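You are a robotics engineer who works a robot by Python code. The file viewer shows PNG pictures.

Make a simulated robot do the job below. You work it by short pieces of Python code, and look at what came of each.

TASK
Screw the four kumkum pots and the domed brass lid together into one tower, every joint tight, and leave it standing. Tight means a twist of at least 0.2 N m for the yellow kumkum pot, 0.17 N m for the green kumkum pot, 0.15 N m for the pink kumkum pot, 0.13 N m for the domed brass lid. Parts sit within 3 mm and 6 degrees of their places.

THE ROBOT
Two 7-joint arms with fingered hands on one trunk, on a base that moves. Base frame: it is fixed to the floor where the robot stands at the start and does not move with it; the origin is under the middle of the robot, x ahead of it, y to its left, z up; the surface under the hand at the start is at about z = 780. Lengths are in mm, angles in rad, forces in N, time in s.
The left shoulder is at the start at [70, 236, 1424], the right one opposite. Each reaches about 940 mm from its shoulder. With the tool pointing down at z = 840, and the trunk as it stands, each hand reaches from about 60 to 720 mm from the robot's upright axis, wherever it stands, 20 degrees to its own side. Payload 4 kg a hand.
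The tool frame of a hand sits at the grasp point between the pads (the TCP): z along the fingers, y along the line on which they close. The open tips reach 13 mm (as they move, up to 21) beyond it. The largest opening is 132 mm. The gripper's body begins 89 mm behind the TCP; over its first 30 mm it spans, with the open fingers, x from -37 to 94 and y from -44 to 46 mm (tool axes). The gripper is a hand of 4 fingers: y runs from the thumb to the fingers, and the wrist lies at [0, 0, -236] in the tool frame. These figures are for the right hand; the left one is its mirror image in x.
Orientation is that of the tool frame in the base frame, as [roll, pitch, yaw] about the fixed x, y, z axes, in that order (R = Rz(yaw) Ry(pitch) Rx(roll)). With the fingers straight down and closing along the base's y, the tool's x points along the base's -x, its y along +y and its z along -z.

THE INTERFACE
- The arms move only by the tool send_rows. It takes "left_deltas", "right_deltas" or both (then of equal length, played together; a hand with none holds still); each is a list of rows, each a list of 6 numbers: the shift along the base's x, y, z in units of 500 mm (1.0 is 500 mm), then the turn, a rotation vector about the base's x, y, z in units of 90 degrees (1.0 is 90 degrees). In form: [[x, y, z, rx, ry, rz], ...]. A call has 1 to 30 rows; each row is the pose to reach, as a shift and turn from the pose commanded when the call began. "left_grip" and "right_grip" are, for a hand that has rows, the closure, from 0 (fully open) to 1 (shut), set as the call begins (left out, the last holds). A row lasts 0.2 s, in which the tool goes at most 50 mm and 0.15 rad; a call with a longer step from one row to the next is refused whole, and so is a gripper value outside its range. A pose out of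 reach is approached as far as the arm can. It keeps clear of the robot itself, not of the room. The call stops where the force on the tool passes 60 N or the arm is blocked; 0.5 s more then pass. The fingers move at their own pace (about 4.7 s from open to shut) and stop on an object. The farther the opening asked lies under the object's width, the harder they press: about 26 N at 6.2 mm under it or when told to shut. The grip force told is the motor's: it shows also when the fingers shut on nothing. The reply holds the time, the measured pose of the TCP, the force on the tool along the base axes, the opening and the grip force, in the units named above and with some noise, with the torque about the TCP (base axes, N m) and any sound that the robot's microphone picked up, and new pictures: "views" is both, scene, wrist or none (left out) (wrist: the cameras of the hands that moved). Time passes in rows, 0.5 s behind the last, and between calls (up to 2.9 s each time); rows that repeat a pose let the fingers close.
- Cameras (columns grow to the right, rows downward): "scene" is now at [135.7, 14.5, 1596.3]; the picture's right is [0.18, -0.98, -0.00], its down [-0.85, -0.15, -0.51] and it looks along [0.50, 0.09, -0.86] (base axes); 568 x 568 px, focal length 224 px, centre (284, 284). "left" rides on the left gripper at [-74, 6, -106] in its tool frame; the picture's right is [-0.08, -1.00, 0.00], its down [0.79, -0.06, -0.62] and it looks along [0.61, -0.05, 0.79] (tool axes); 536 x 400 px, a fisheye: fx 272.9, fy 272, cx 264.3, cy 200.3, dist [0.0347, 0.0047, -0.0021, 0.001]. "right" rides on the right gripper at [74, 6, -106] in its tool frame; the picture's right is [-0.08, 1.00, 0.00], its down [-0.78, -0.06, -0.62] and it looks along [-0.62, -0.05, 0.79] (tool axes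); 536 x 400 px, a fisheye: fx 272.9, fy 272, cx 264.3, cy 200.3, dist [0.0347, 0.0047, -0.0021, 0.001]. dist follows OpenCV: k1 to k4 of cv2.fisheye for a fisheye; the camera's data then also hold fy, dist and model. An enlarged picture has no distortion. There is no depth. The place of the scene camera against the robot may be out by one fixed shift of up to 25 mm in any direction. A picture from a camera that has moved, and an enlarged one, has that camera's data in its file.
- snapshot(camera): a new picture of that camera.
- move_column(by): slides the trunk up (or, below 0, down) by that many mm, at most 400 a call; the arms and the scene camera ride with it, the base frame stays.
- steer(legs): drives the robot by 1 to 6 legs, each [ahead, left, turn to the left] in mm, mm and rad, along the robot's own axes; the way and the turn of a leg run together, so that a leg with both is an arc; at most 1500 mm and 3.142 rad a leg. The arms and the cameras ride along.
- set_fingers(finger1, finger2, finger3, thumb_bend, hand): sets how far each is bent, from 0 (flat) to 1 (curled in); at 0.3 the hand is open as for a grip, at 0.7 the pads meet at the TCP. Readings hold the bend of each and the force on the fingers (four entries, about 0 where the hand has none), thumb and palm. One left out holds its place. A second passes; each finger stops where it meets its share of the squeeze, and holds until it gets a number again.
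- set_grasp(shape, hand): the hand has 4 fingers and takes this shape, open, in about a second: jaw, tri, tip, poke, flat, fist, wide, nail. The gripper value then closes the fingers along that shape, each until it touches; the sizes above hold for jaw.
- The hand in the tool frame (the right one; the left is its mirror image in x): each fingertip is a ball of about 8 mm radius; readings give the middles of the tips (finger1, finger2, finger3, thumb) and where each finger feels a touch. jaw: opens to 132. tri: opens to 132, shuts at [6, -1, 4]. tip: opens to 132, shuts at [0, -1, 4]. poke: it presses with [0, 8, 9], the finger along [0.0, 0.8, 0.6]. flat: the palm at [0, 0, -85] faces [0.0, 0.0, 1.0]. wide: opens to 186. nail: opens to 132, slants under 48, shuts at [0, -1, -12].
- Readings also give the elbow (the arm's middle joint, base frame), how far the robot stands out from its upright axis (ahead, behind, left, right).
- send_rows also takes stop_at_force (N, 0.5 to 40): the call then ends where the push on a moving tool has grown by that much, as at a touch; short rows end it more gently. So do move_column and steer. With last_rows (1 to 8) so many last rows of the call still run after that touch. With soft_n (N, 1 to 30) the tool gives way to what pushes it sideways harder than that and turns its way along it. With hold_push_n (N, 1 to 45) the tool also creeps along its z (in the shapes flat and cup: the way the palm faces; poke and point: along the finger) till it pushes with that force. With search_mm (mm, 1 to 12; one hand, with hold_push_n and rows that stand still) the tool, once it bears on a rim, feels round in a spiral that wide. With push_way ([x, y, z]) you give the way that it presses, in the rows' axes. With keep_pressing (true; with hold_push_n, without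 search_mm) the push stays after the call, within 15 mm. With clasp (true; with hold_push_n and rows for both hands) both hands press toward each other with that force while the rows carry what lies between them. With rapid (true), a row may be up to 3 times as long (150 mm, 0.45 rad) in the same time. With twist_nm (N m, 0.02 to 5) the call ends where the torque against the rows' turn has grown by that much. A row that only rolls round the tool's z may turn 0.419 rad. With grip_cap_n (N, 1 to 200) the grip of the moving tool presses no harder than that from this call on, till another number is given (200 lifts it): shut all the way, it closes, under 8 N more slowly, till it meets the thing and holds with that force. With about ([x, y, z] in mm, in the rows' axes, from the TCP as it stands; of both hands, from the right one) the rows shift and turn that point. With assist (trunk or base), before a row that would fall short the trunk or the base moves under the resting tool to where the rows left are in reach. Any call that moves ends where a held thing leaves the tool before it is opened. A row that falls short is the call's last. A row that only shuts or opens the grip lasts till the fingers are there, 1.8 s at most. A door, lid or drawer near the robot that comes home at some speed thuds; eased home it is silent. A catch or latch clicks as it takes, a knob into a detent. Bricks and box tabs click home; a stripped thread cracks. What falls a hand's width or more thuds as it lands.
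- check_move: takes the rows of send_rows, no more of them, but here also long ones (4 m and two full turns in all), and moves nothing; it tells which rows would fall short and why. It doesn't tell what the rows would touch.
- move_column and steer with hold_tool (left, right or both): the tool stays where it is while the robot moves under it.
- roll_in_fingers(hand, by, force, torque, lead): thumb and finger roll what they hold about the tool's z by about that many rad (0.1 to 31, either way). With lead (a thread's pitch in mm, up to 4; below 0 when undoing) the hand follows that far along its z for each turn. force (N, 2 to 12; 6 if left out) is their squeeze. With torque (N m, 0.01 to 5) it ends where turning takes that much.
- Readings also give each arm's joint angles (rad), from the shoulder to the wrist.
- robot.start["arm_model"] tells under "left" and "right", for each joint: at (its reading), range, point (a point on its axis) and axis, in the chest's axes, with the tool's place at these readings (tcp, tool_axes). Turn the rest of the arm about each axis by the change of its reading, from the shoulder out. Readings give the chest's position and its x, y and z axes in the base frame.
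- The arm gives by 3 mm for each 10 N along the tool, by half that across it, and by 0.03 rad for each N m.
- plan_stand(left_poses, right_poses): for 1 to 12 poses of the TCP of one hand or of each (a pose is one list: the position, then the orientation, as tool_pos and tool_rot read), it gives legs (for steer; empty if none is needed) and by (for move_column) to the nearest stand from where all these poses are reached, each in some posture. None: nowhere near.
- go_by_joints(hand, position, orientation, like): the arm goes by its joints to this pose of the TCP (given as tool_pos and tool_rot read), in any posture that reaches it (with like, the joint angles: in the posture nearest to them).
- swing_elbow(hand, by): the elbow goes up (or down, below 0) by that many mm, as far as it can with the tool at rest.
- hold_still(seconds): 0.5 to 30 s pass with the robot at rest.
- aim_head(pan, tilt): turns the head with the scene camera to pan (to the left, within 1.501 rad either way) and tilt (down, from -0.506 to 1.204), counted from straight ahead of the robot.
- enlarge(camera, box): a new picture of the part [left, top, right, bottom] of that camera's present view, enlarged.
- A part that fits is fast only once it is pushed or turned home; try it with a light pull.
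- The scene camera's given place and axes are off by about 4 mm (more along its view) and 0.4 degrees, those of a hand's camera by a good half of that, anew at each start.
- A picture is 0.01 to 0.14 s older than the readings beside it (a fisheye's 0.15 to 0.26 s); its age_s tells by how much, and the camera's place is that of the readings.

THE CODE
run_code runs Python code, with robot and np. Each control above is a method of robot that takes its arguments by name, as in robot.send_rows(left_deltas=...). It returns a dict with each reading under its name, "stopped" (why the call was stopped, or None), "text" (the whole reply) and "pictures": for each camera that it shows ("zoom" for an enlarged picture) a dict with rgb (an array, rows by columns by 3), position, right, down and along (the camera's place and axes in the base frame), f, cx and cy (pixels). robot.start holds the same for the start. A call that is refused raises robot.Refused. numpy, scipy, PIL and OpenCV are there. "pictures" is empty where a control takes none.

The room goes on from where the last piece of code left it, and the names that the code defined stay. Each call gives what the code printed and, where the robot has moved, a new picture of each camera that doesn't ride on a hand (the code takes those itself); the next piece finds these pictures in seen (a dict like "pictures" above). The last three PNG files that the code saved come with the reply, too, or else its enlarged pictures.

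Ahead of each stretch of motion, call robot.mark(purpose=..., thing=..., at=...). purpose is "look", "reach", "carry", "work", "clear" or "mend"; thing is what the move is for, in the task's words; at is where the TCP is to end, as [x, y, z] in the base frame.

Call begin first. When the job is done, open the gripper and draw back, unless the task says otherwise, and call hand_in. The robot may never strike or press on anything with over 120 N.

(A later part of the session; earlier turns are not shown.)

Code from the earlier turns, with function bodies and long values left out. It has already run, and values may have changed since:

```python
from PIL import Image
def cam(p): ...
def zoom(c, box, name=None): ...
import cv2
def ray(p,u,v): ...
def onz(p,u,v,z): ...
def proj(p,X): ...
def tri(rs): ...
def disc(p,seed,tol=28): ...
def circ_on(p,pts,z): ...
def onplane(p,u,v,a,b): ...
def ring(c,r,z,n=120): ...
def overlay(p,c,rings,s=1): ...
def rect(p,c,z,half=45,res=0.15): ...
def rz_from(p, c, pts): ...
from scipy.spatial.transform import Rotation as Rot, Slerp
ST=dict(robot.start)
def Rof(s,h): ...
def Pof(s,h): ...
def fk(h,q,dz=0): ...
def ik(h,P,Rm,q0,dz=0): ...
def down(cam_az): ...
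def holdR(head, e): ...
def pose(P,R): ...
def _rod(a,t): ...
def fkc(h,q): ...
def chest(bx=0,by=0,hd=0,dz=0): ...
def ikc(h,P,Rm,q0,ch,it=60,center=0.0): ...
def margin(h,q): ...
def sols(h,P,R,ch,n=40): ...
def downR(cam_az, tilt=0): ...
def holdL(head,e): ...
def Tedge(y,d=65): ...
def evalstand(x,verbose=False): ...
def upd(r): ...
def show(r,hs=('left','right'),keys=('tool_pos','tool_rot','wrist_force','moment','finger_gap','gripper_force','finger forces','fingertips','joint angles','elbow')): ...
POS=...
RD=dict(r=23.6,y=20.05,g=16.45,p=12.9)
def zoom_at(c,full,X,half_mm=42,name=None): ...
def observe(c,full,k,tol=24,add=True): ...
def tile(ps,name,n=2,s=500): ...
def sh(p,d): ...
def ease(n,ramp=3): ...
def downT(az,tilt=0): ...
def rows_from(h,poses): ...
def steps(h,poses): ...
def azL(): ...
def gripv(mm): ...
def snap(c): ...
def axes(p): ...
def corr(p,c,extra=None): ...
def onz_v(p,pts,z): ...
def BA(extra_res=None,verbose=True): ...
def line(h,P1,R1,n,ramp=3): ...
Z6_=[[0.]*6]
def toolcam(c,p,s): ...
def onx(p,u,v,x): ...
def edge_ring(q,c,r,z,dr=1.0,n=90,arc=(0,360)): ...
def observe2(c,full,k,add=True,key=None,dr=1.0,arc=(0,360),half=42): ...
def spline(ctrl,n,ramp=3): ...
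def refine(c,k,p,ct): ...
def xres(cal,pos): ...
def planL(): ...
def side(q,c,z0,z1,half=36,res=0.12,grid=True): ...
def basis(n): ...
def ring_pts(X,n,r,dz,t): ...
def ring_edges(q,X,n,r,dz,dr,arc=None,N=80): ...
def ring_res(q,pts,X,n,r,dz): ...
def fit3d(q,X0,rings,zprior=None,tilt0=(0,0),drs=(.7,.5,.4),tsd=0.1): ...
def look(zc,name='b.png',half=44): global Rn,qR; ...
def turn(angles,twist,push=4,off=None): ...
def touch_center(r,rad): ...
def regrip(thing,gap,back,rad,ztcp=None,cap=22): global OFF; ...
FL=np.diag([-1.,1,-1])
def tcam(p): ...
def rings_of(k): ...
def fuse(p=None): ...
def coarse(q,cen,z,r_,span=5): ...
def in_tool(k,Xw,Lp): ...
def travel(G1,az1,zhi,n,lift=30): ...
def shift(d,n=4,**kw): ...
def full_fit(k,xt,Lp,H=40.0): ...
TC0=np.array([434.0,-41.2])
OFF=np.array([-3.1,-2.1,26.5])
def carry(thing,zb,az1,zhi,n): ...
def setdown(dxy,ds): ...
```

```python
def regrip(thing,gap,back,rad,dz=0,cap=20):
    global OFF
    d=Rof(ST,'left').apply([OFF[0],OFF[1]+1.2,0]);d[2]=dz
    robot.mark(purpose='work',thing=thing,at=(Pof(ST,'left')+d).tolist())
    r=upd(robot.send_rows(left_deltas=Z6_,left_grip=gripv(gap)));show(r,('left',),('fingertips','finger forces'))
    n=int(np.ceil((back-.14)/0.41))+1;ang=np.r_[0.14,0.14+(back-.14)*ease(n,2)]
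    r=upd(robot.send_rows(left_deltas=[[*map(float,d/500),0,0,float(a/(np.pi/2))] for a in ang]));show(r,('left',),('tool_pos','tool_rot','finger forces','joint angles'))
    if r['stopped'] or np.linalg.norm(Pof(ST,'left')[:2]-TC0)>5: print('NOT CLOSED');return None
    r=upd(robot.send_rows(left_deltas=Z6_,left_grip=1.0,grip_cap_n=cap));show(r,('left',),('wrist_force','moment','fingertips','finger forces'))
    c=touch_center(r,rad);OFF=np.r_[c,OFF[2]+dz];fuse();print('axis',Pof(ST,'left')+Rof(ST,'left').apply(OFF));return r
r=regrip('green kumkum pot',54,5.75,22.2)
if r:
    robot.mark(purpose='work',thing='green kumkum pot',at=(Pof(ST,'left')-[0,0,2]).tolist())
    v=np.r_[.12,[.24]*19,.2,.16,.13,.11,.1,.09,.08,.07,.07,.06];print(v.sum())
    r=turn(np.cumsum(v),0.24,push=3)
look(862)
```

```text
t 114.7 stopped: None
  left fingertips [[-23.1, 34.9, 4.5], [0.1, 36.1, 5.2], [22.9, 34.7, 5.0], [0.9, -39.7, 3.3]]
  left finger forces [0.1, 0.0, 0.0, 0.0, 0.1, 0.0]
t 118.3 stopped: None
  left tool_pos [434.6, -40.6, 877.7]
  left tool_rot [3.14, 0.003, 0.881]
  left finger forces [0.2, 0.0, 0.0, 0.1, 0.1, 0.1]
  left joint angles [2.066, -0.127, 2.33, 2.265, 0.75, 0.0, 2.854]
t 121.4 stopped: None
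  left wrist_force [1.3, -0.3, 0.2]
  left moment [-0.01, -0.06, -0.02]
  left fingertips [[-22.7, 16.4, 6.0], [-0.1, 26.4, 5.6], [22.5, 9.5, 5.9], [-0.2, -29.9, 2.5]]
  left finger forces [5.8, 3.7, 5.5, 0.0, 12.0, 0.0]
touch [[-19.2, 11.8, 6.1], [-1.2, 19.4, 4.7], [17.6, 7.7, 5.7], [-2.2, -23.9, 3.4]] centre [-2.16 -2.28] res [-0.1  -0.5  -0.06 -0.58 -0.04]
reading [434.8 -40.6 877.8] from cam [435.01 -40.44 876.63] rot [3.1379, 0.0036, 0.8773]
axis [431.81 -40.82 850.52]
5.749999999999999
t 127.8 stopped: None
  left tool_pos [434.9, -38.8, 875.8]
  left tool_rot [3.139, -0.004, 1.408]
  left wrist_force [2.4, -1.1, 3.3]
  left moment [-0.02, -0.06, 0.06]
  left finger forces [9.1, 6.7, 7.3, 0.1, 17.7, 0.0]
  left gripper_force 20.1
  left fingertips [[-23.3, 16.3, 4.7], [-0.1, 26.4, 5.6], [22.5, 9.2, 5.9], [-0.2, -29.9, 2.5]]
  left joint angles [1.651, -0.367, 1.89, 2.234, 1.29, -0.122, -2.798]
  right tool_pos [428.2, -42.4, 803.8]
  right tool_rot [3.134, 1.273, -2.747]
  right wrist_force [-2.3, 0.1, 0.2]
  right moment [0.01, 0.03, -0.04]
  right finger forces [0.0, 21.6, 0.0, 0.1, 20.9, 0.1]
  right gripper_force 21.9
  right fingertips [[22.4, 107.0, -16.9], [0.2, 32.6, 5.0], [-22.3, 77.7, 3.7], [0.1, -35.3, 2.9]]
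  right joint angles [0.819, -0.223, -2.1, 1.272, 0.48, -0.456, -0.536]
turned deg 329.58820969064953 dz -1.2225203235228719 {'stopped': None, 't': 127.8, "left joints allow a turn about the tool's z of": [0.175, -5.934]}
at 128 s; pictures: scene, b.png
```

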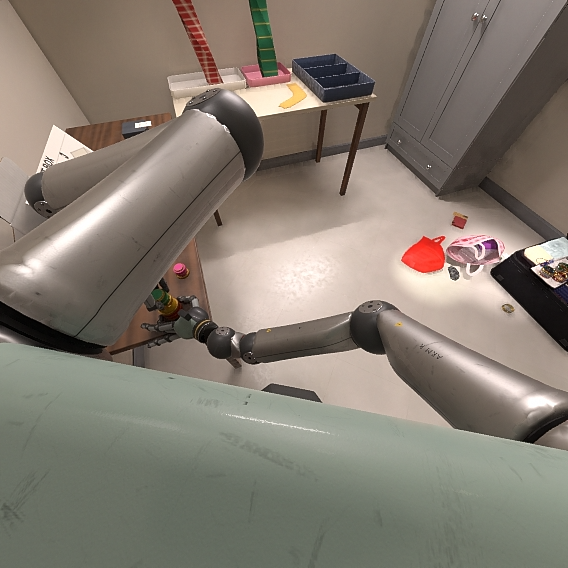

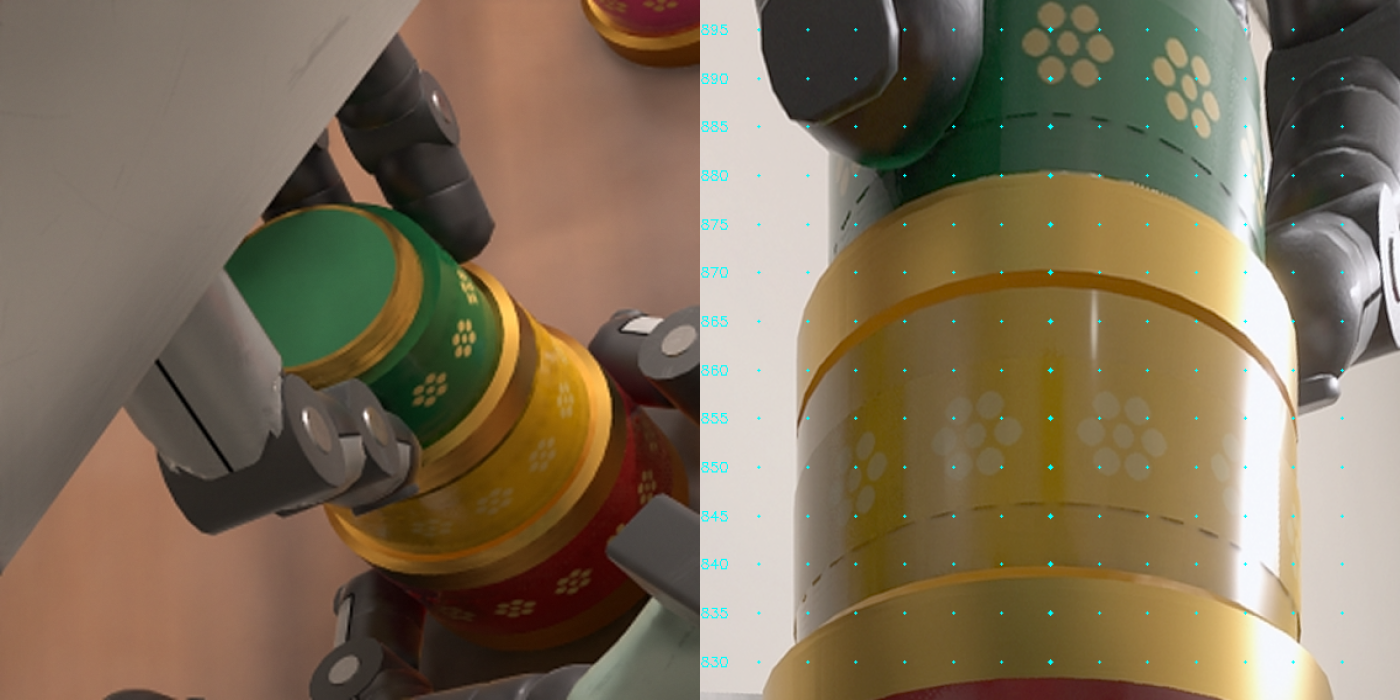

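```python
r=regrip('green kumkum pot',54,5.3,22.0)
if r:
    robot.mark(purpose='work',thing='green kumkum pot',at=(Pof(ST,'left')-[0,0,1.3]).tolist())
    v=np.r_[.12,[.24]*12,.2,.17,.14,.12,.1,.09,[.08]*11];print(v.sum(),len(v))
    r=turn(np.cumsum(v),0.25,push=3)
look(862)
```

```text
t 129.5 stopped: None
  left fingertips [[-22.8, 36.8, 4.3], [0.4, 35.8, 5.5], [22.8, 34.6, 5.9], [0.2, -38.9, 2.9]]
  left finger forces [0.0, 0.0, 0.1, 0.0, 0.0, 0.0]
t 133.0 stopped: None
  left tool_pos [432.1, -39.8, 872.7]
  left tool_rot [3.138, 0.004, 0.432]
  left finger forces [0.1, 0.0, 0.0, 0.0, 0.0, 0.0]
  left joint angles [2.033, -0.143, 2.316, 2.26, 0.782, -0.017, 2.414]
t 135.4 stopped: None
  left wrist_force [-0.1, -1.6, 0.6]
  left moment [-0.01, -0.07, -0.02]
  left fingertips [[-22.9, 15.9, 3.9], [-0.1, 27.8, 4.8], [22.5, 17.0, 5.4], [0.9, -29.2, 2.2]]
  left finger forces [4.0, 4.1, 4.6, 0.0, 11.6, 0.0]
touch [[-18.3, 12.2, 6.3], [1.1, 22.3, 4.6], [17.9, 13.5, 7.4], [-0.5, -22.2, 3.5]] centre [0.25 0.13] res [0.13 0.19 0.14 0.34 0.  ]
reading [432.1 -39.6 872.5] from cam [433.2  -40.85 873.72] rot [3.1382, 0.0062, 0.4285]
axis [433.01 -40.61 846.82]
4.700000000000001 30
t 141.4 stopped: stopped in row 26 (left hand): the torque grew by the amount asked; the commanded pose is now the measured one
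  left tool_pos [433.4, -41.9, 871.5]
  left tool_rot [3.132, -0.004, 2.452]
  left wrist_force [0.6, -0.8, 0.5]
  left moment [0.04, -0.05, 0.06]
  left finger forces [7.1, 6.5, 9.4, 0.0, 17.0, 0.0]
  left gripper_force 20.4
  left fingertips [[-23.1, 14.2, 3.4], [-0.1, 27.8, 4.8], [22.2, 16.4, 4.8], [0.3, -27.4, 3.5]]
  left joint angles [1.712, -0.356, 1.972, 2.234, 1.201, -0.108, -1.747]
  right tool_pos [428.8, -41.8, 803.2]
  right tool_rot [3.131, 1.269, -2.759]
  right wrist_force [0.5, 0.5, 0.4]
  right moment [0.04, -0.01, -0.03]
  right finger forces [0.0, 21.4, 0.0, 0.0, 21.1, 0.0]
  right gripper_force 21.0
  right fingertips [[22.4, 107.0, -16.9], [0.2, 32.6, 5.0], [-22.3, 77.7, 3.7], [0.1, -35.3, 2.9]]
  right joint angles [0.813, -0.225, -2.1, 1.271, 0.485, -0.463, -0.539]
turned deg 244.0524762159519 dz -1.8162089475090397 {'stopped': 'stopped in row 26 (left hand): the torque grew by the amount asked; the commanded pose is now the measured one', 't': 141.4, "left joints allow a turn about the tool's z of": [1.222, -4.887], 'stopped in row 26 (left hand)': 'the torque grew by the amount asked; the commanded pose is now the measured one'}
at 141 s; pictures: scene, b.png
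```

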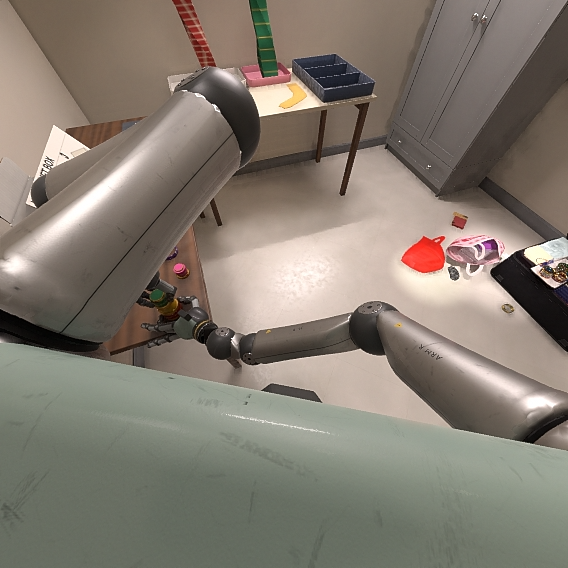

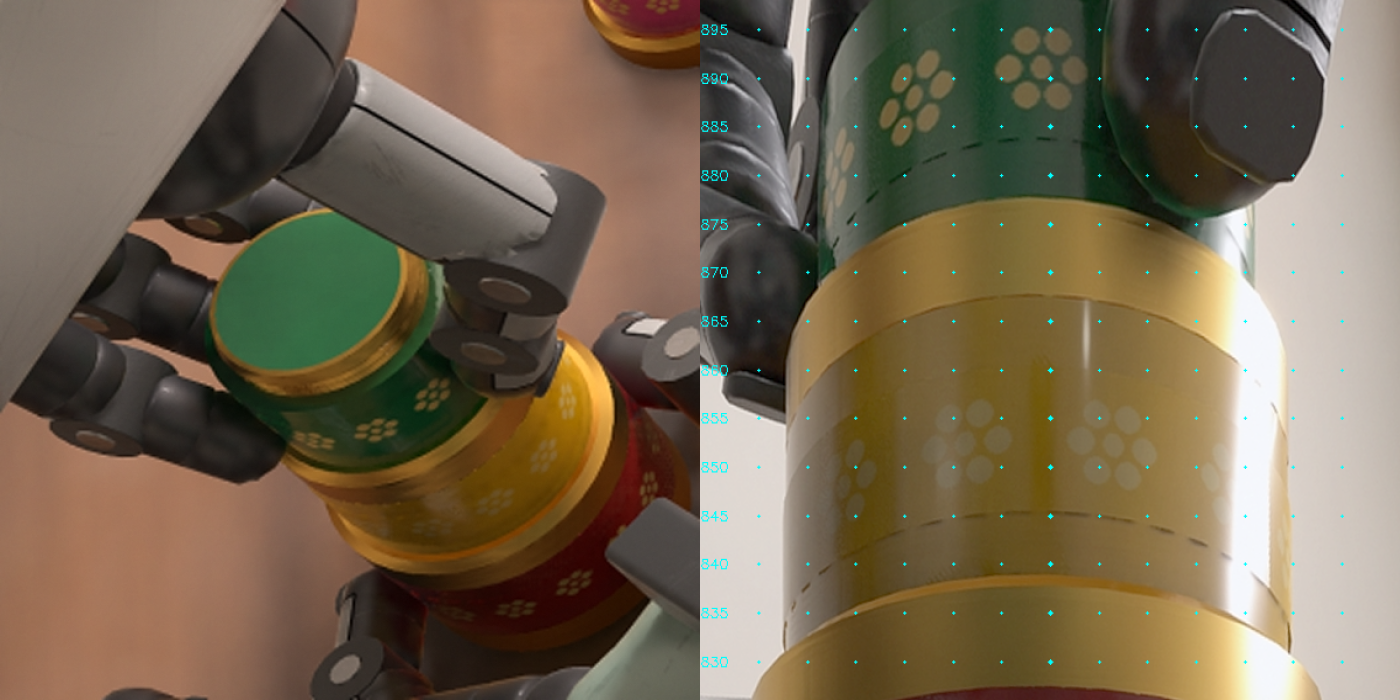

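```python
r=turn([.04,.07,.09],0.32,push=3)
```

```text
t 142.5 stopped: None
  left tool_pos [433.6, -41.7, 871.6]
  left tool_rot [3.131, -0.001, 2.369]
  left wrist_force [-0.5, 0.4, 2.2]
  left moment [0.03, -0.12, 0.27]
  left finger forces [8.8, 5.9, 9.1, 0.0, 16.9, 0.0]
  left gripper_force 19.9
  left fingertips [[-22.6, 15.5, 4.2], [-0.1, 27.8, 4.8], [22.6, 15.0, 3.8], [0.3, -27.4, 3.5]]
  left joint angles [1.705, -0.36, 1.965, 2.234, 1.208, -0.113, -1.829]
  right tool_pos [428.8, -41.9, 803.3]
  right tool_rot [3.132, 1.27, -2.764]
  right wrist_force [-0.3, 0.5, -0.4]
  right moment [0.02, 0.01, -0.27]
  right finger forces [0.0, 21.2, 0.0, 0.0, 20.8, 0.1]
  right gripper_force 20.8
  right fingertips [[22.4, 107.0, -16.9], [0.0, 32.8, 5.3], [-22.3, 77.7, 3.7], [0.1, -35.3, 2.9]]
  right joint angles [0.812, -0.227, -2.1, 1.269, 0.489, -0.466, -0.539]
turned deg 4.7555496995858135 dz 0.10000000000002274 {'stopped': None, 't': 142.5, "left joints allow a turn about the tool's z of": [1.047, -4.887]}
at 143 s; pictures: scene
```

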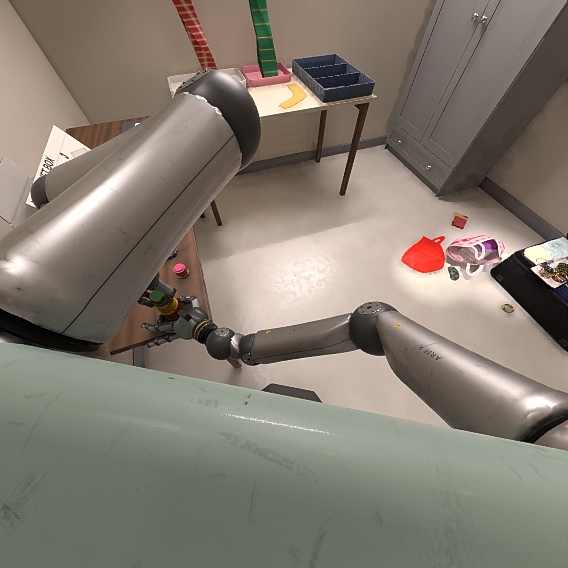

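```python
robot.mark(purpose='clear',thing='green kumkum pot',at=(Pof(ST,'left')+[0,0,45]).tolist())
r=upd(robot.send_rows(left_deltas=Z6_,left_grip=gripv(55)));show(r,('left',),keys=('fingertips','finger forces'))
Lp_=fuse();xt,im0=in_tool('g',np.r_[TC0,887.5],Lp_);print('tower top',Pof(ST,'left')+Rof(ST,'left').apply(xt))
RG=downT(88);GG=np.r_[POS['p'][:2],802.5]-RG.apply([0,-1.0,4.6])
poses=travel(GG+[0,0,22],88,925,18);print(steps('left',poses));print([(round(np.linalg.norm(p[:2]-TC0)),round(p[2])) for p,_ in poses])
rows=rows_from('left',poses);c=robot.check_move(left_deltas=rows);print(c['text'])
if c['text'].startswith('every row'):
    robot.mark(purpose='reach',thing='pink kumkum pot',at=GG.tolist())
    r=upd(robot.send_rows(left_deltas=rows));show(r,('left',));print(GG+[0,0,22])
    Lp_=fuse();xt,im=in_tool('p',POS['p'],Lp_);print(xt)
    tile([im0,im],'a.png',2,536);Image.fromarray(Lp_['rgb']).save('b.png')
```

```text
t 144.1 stopped: None
  left fingertips [[-22.8, 36.6, 5.2], [-0.8, 36.2, 4.7], [23.0, 35.6, 5.3], [-0.1, -39.0, 2.8]]
  left finger forces [0.0, 0.0, 0.1, 0.0, 0.0, 0.0]
reading [434.7 -41.9 870.7] from cam [433.93 -41.88 870.43] rot [3.1312, -0.0037, 2.3607]
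guess [-0.68  0.52 16.97] coarse [-1.48  0.02]
X [-1.    0.22 17.5 ] tilt deg [0.01 0.25] res [array([0.02, 0.05, 0.08]), array([-0.27, -0.1 , -0.04])]
tower top [433.56 -41.19 888.03]
(np.float64(14.401009026304303), 0.1362760093058189)
[(1, 875), (1, 885), (2, 899), (7, 913), (19, 921), (33, 923), (48, 923), (62, 921), (76, 917), (89, 911), (101, 904), (112, 895), (122, 884), (129, 871), (133, 858), (136, 843), (137, 834), (137, 829)]
every row is in reach
left fingertips at the last pose, as now bent (base frame): [[513.0, -92.0, 824.0], [512.0, -115.0, 824.0], [511.0, -137.0, 824.0], [587.0, -117.0, 826.0]]
t 148.1 stopped: None
  left tool_pos [548.7, -116.7, 828.1]
  left tool_rot [3.14, 0.001, -1.61]
  left wrist_force [-0.2, 0.1, 0.2]
  left moment [0.0, -0.04, 0.02]
  left finger_gap 56.7
  left gripper_force 0.0
  left finger forces [0.0, 0.0, 0.1, 0.0, 0.0, 0.0]
  left fingertips [[-22.8, 36.6, 5.2], [-0.8, 36.2, 4.7], [23.0, 35.6, 5.3], [-0.5, -38.2, 3.3]]
  left joint angles [1.838, -0.117, 2.309, 1.735, 0.836, 0.155, 0.728]
  left elbow [348.3, -217.0, 1323.2]
[ 548.91 -116.63  829.1 ]
reading [ 548.7 -116.7  828.1] from cam [ 547.72 -117.2   826.47] rot [3.1401, 0.002, -1.6125]
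guess [ 0.43 -1.86 -7.41] coarse [ 0.53 -1.46]
X [-0.73 -1.71 -9.49] tilt deg [0.06 0.  ] res [array([0.05, 0.05, 0.05]), array([-0.25, -0.13, -0.04])]
[ 0.73 -1.71  9.49]
at 148 s; pictures: scene, a.png, b.png
```

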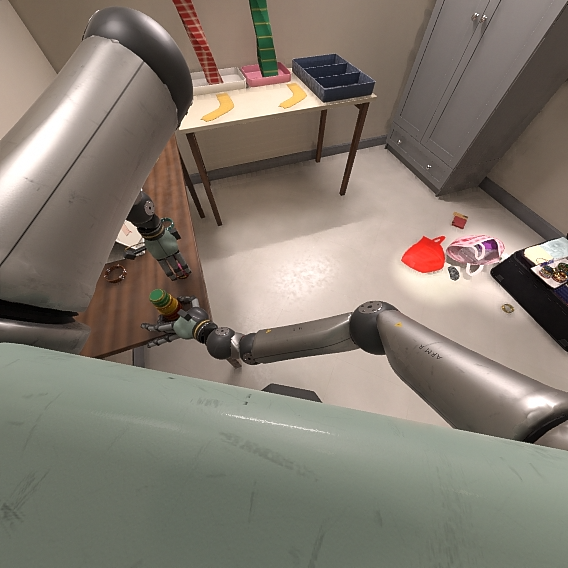

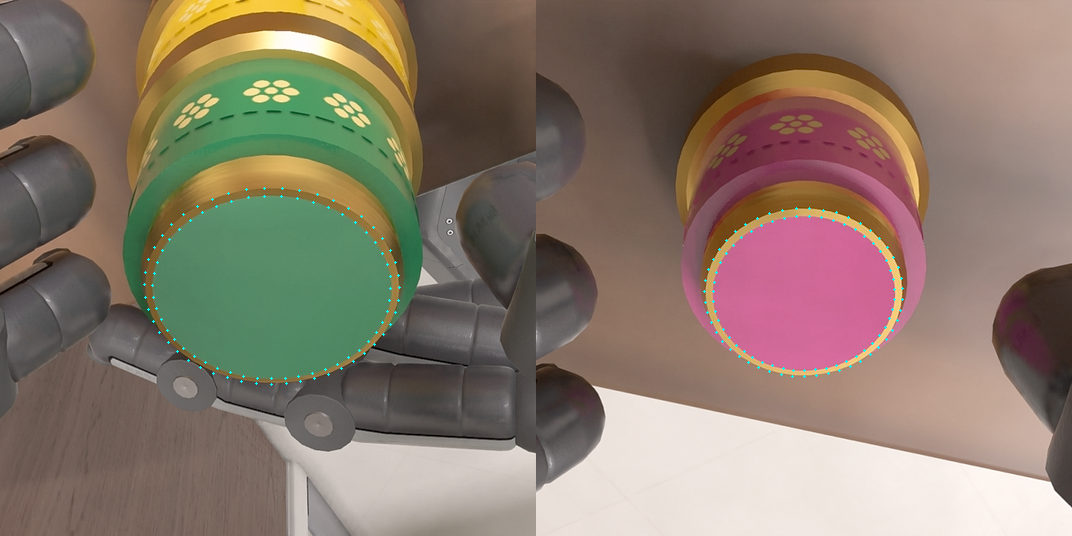

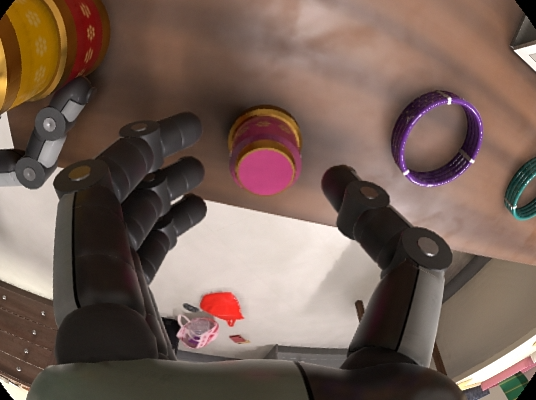

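```python
def ring_score(q,X,n,rings,im):
    s=0
    for rr,dz,arc in rings:
        t=np.radians(np.linspace(*(arc or(-180,180)),48));uv=proj(q,ring_pts(X,n,[rr-.25,rr+.25],dz,t).reshape(-1,3)).reshape(len(t),2,2).astype(np.float32)
        v=cv2.remap(im,uv[...,0],uv[...,1],cv2.INTER_LINEAR);s+=np.sqrt(np.linalg.norm(v[:,0]-v[:,1],axis=1)).mean()
    return s
def potrings(k):
    r_=RD[k];return [(r_+.1,0,None),(r_+1.15,0,None),(r_+5.3,-6.5,(-110,110)),(r_+8.65,-32,(-80,80)),(r_+8.65,-40,(-60,60))]
def in_tool2(rings,g,Lp,span=2.5,half=38,zoff=8,tsd=.02):
    g=FL@np.array(g);q=tcam(zoom_at('left',tcam(Lp),g-[0,0,zoff],half));im=cv2.GaussianBlur(q['rgb'],(0,0),1.0).astype(np.float32)
    v=g-q['position'];v/=-v[2]
    best=max(((ring_score(q,g+[dx,dy,0]+v*dz,[0,0,1],rings,im),dx,dy,dz) for dx in np.arange(-span,span+.1,.4) for dy in np.arange(-span,span+.1,.4) for dz in (-3,-1.5,0,1.5,3)));print(best)
    x,im=fit3d(q,g+[best[1],best[2],0]+v*best[3],rings,drs=(.5,.45,.4),tsd=tsd)
    return FL@x[:3],x[3:],im
xt,tl,im=in_tool2(potrings('p'),xt,Lp_);print(xt);tile([im],'a.png',1,700)
```

```text
(np.float32(34.22406), np.float64(0.2999999999999994), np.float64(-0.10000000000000053), 0)
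X [-0.75 -1.71 -9.59] tilt deg [-0.53 -0.07] res [array([-0.04, -0.01,  0.11]), array([-0.07, -0.04,  0.02]), array([-0.02, -0.01,  0.02]), array([0.02, 0.05, 0.08]), array([-0.04, -0.04, -0.01])]
[ 0.75 -1.71  9.59]
at 148 s; pictures: a.png
```

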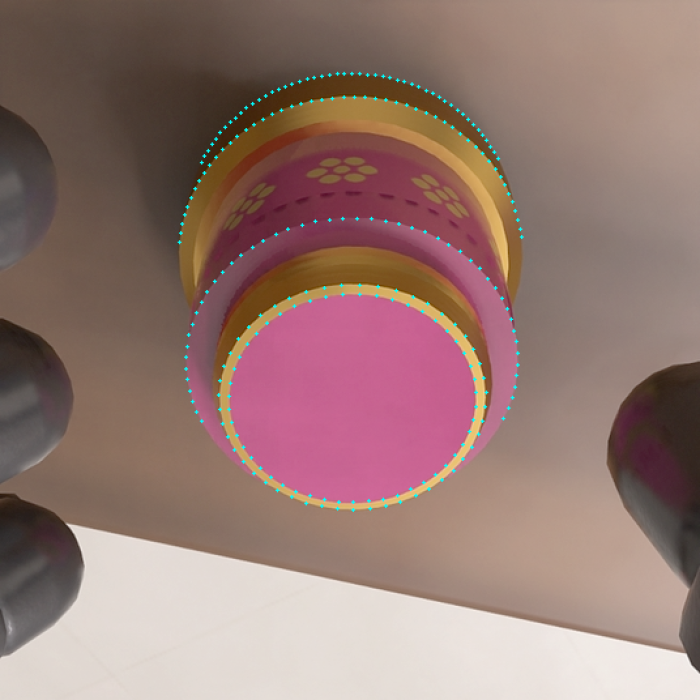

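```python
d=Rof(ST,'left').apply(xt-[0.4,-1,-12.5])
r=shift(d,4,left_grip=gripv(46))
r=upd(robot.send_rows(left_deltas=Z6_,left_grip=1.0,grip_cap_n=20));show(r,('left',))
c=touch_center(r,18.5)
Lp_=fuse();xt,tl,im=in_tool2(potrings('p'),[c[0],c[1],-12.5],Lp_,span=3);print(xt)
tile([im,Lp_],'a.png',2,600)
```

```text
t 151.9 stopped: None
  left tool_pos [548.8, -116.7, 806.6]
  left tool_rot [3.14, 0.002, -1.613]
  left wrist_force [-0.3, 0.3, 0.5]
  left moment [0.0, 0.0, 0.0]
  left finger_gap 22.1
  left gripper_force 16.3
  left finger forces [4.6, 5.5, 5.7, 0.0, 13.1, 0.1]
  left fingertips [[-23.4, 6.2, 4.6], [0.3, 25.4, 4.6], [22.5, 9.0, 5.3], [0.3, -23.8, 3.3]]
  left joint angles [1.759, -0.129, 2.274, 1.693, 0.876, 0.108, 0.766]
  left elbow [346.6, -223.4, 1300.8]
touch [[-17.0, 4.3, 4.3], [0.0, 18.7, 4.4], [18.2, 6.9, 5.3], [-0.5, -18.0, 2.7]] centre [1.   0.31] res [-0.06 -0.08 -0.08 -0.13  0.02]
reading [ 548.8 -116.7  806.6] from cam [ 548.8  -116.38  806.35] rot [3.1397, 0.0018, -1.6128]
(np.float32(26.43148), np.float64(-1.0000000000000004), np.float64(0.9999999999999991), -1.5)
X [-0.85  1.36 13.79] tilt deg [-0.81  1.68] res [array([-0.07, -0.02,  0.11]), array([-0.07, -0.04,  0.02]), array([-0.01,  0.02,  0.05]), array([-0.16, -0.  ,  0.11]), array([-0.18,  0.  ,  0.09])]
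[  0.85   1.36 -13.79]
at 152 s; pictures: scene, a.png
```

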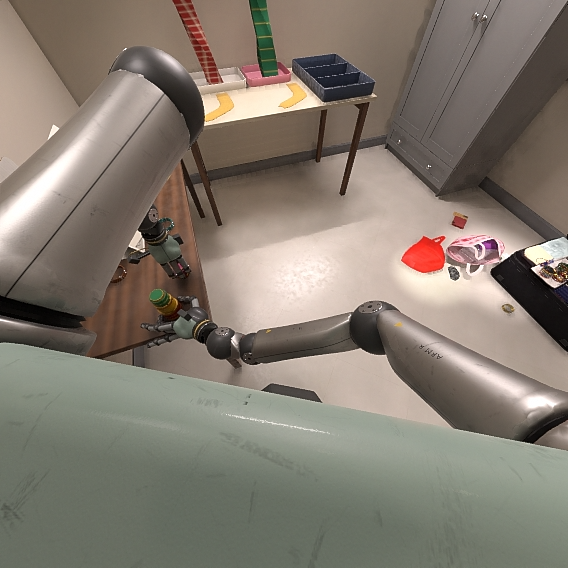

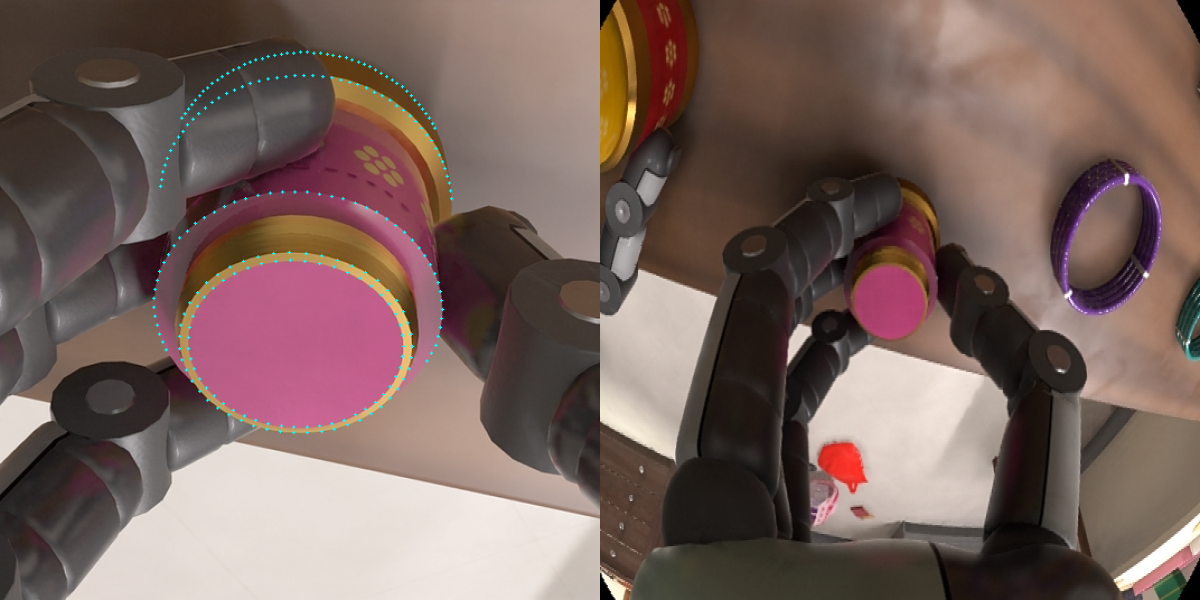

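```python
TC0=np.array([433.6,-41.1]);OFF=np.array([0.4,0.2,26.2])
P0=Pof(ST,'left');P1=np.r_[TC0,920];d=np.r_[(P1-P0)[:2],0];u=d/np.linalg.norm(d);zhi=945
pl=spline([P0,P0+[0,0,40],np.r_[(P0+8*u)[:2],zhi-10],np.r_[(P0+.5*d)[:2],zhi+3],np.r_[(P1-8*u)[:2],zhi],P1+[0,0,12],P1],18,4)
cl=[(round(np.linalg.norm(p[:2]-TC0)),round(p[2]-26)) for p in pl];print(cl)
assert all(z_>892 for d_,z_ in cl if d_<85)
r=carry('pink kumkum pot',894.5,222,zhi,18)
Lp_=fuse();print('bottom',Pof(ST,'left')+Rof(ST,'left').apply(OFF));look(898,half=48)
xt,tl,im=in_tool2(potrings('p'),xt,Lp_,span=1.2);tile([im],'a.png',1,600)
```

```text
[(138, 785), (138, 793), (137, 806), (136, 823), (134, 840), (131, 857), (127, 874), (121, 890), (111, 904), (97, 913), (80, 918), (63, 920), (46, 920), (29, 919), (12, 915), (2, 907), (0, 898), (0, 894)]
(np.float64(17.18361260701096), 0.1466190562125199) [[ 549. -116.  811.]
 [ 548. -116.  832.]
 [ 546. -115.  866.]
 [ 540. -111.  900.]
 [ 526. -102.  930.]
 [ 501.  -85.  944.]
 [ 472.  -66.  946.]
 [ 444.  -48.  941.]
 [ 433.  -41.  925.]]
every row is in reach
left fingertips at the last pose, as now bent (base frame): [[420.0, -61.0, 917.0], [450.0, -59.0, 916.0], [456.0, -32.0, 916.0], [417.0, -23.0, 918.0]]
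t 156.0 stopped: None
  left tool_pos [433.3, -41.5, 920.9]
  left tool_rot [-3.135, 0.002, 0.739]
  left wrist_force [0.6, -0.4, 0.0]
  left moment [0.0, 0.03, 0.0]
  left finger_gap 21.0
  left gripper_force 20.4
  left finger forces [6.2, 8.0, 7.6, 0.0, 17.9, 0.0]
  left fingertips [[-22.7, 6.7, 5.1], [0.3, 25.4, 4.6], [23.4, 8.3, 5.2], [0.3, -23.8, 3.3]]
  left joint angles [2.238, -0.119, 2.342, 2.316, 0.665, 0.12, 2.672]
  left elbow [308.9, -177.2, 1450.5]
[433.17 -41.22 920.7 ]
reading [433.3 -41.5 920.9] from cam [434.01 -40.26 920.38] rot [-3.135, 0.0022, 0.739]
bottom [434.05 -40.46 894.35]
(np.float32(24.577524), np.float64(0.40000000000000013), np.float64(-0.3999999999999999), -1.5)
X [-0.54  1.62 13.9 ] tilt deg [-0.89  2.09] res [array([-0.06, -0.01,  0.13]), array([-0.08, -0.03,  0.06]), array([-0.07, -0.02,  0.04]), array([-0.02,  0.02,  0.2 ]), array([-0.08,  0.01,  0.17])]
at 156 s; pictures: scene, b.png, a.png
```

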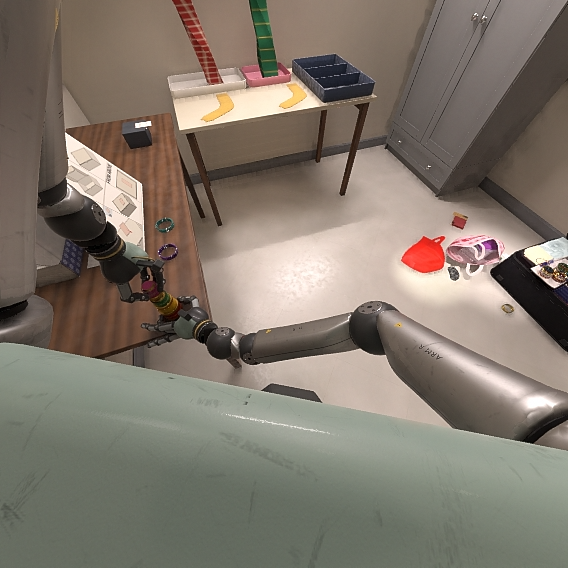

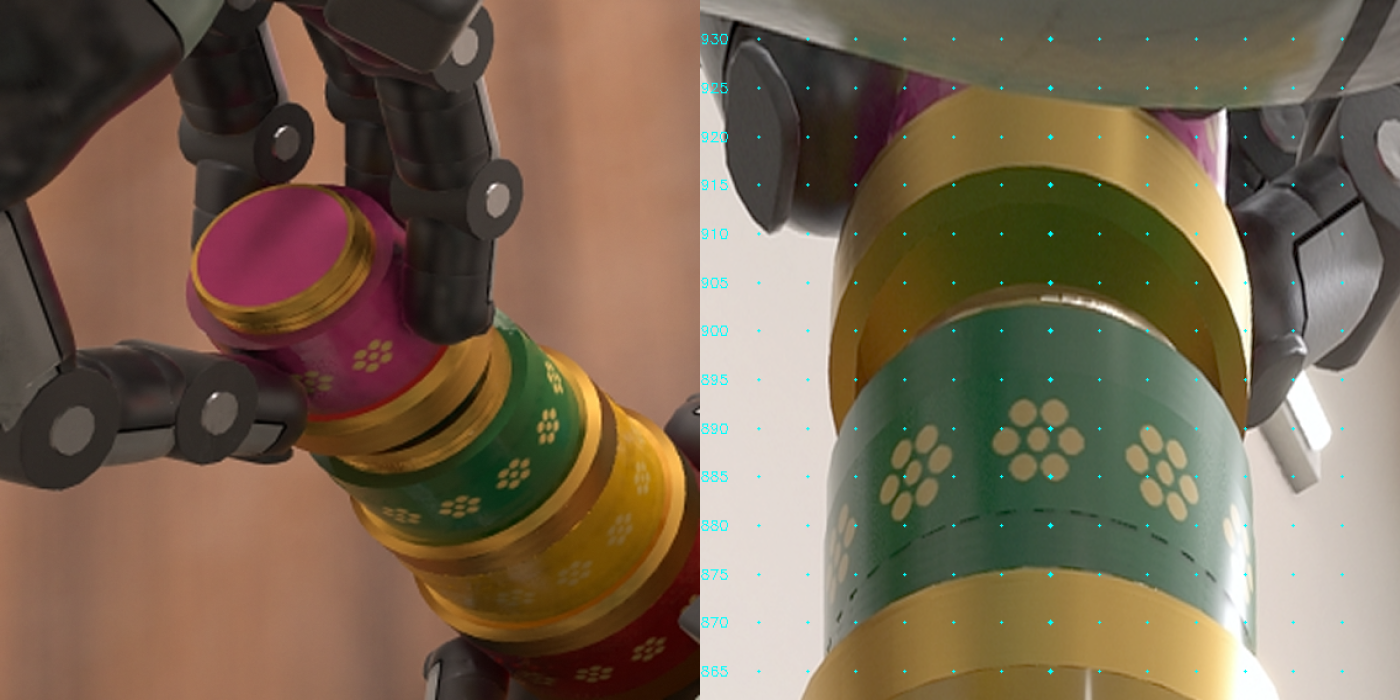

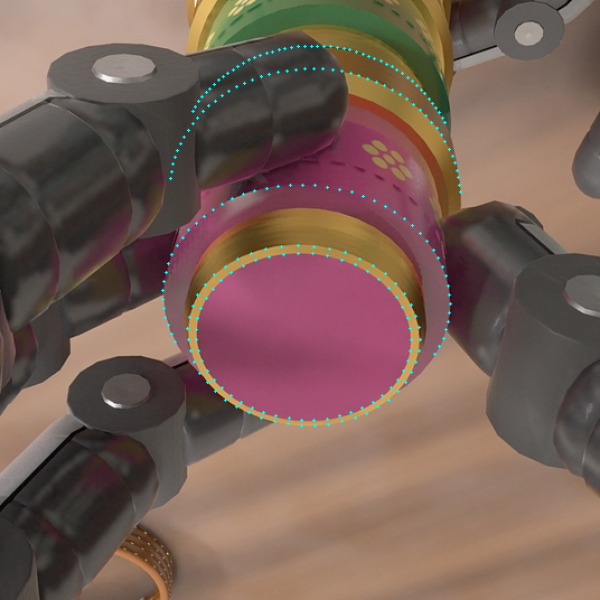

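```python
Rl_=Rof(ST,'left');nw=Rl_.apply(FL@np.array([tl[0]+0.007,tl[1],1.]));nw/=np.linalg.norm(nw);print('axis tilt deg',np.degrees(nw[:2]))
rv=0.8*np.cross(nw,[0,0,1.]);OFF=np.array([0.2,0.2,26.1]);ab=Rl_.apply(OFF)
dT=ab-Rot.from_rotvec(rv).apply(ab)+[-0.6,-0.2,0];print(np.degrees(rv),dT)
def setdown2(dT,rv,ds):
    r=upd(robot.send_rows(left_deltas=[[dT[0]/500,dT[1]/500,-d/500,*map(float,rv/(np.pi/2))] for d in ds],stop_at_force=3.0));show(r,('left',),('tool_pos','tool_rot','wrist_force','moment','finger forces'))
    fuse();print('bottom',Pof(ST,'left')+Rof(ST,'left').apply(OFF));return r
r=setdown2(dT,rv,(3,5.5,7,8.5,10,11.5,13));look(898,half=48)
```

```text
axis tilt deg [ 2.11 -1.41]
[-1.13 -1.69  0.  ] [-1.37  0.31 -0.02]
t 157.7 stopped: stopped in row 6 (left hand): the force on the tool changed by as much as was asked; the commanded pose now lies on the row's line, as far along as the tool got
  left tool_pos [431.7, -40.9, 913.1]
  left tool_rot [3.111, -0.004, 0.735]
  left wrist_force [0.1, 0.4, 0.8]
  left moment [-0.01, 0.02, 0.06]
  left finger forces [5.9, 8.7, 8.0, 0.0, 18.6, 0.0]
reading [431.7 -40.9 913.1] from cam [431.44 -40.79 912.38] rot [3.1099, -0.0064, 0.7378]
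bottom [432.47 -41.35 886.54]
at 158 s; pictures: scene, b.png
```

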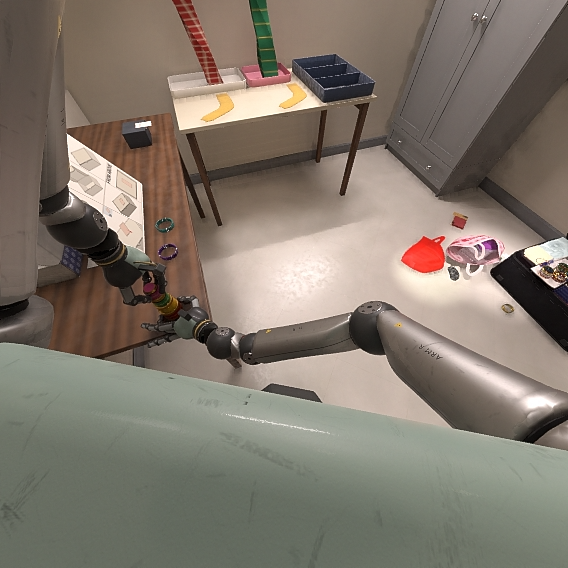

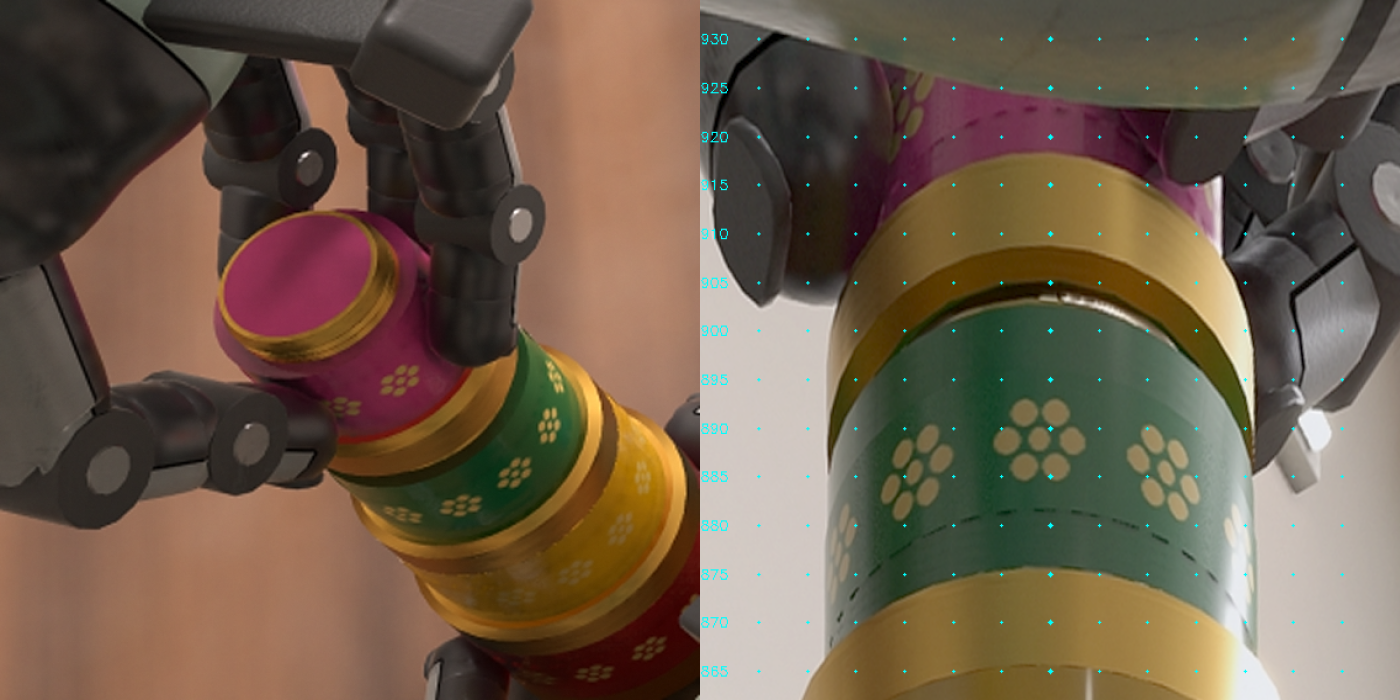

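```python
def turn(angles,twist,push=3):
    ab=Rof(ST,'left').apply(OFF);a0=azL();z0=Pof(ST,'left')[2]
    r=upd(robot.send_rows(left_deltas=[[0,0,0,0,0,-float(a)/(np.pi/2)] for a in angles],about=[float(ab[0]),float(ab[1]),0.],twist_nm=twist,hold_push_n=push))
    show(r,('left',),('tool_pos','tool_rot','wrist_force','moment','finger forces','fingertips','joint angles'));show(r,('right',),('tool_pos','wrist_force','moment','finger forces'))
    print('turned deg',(a0-azL())%360,'dz',Pof(ST,'left')[2]-z0,{k:v for k,v in r.items() if not k.startswith(('left_','right_','chest','pictures','text','head','robot','stands','trunk','stopped'))})
    return r
robot.mark(purpose='work',thing='pink kumkum pot',at=(Pof(ST,'left')-[0,0,2]).tolist())
try: r=turn(5.55*ease(28,2),0.16,push=3.5)
except robot.Refused as ex:
    print(ex);r=turn(4.4*ease(30,1),0.16,push=3.5)
    if not r['stopped']: r=turn(1.15*ease(8,1),0.14,push=3.5)
look(898,half=48)
```

```text
t 163.7 stopped: None
  left tool_pos [431.8, -42.2, 911.0]
  left tool_rot [3.112, -0.006, 1.469]
  left wrist_force [-0.6, -0.1, 2.9]
  left moment [-0.04, 0.06, 0.04]
  left finger forces [5.7, 9.1, 8.5, 0.0, 18.1, 0.1]
  left fingertips [[-23.6, 6.6, 4.5], [-0.6, 24.6, 4.8], [23.4, 8.3, 5.2], [0.3, -23.8, 3.3]]
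  left joint angles [1.826, -0.375, 1.944, 2.313, 1.192, -0.037, -2.791]
t 163.7 stopped: None
  right tool_pos [429.0, -41.6, 803.2]
  right wrist_force [-0.4, 0.0, -0.9]
  right moment [0.02, -0.01, -0.03]
  right finger forces [0.0, 21.0, 0.0, 0.0, 20.7, 0.0]
turned deg 318.05251474200395 dz -1.6192017774175156 {'t': 163.7, "left joints allow a turn about the tool's z of": [0.175, -5.76]}
at 164 s; pictures: scene, b.png
```

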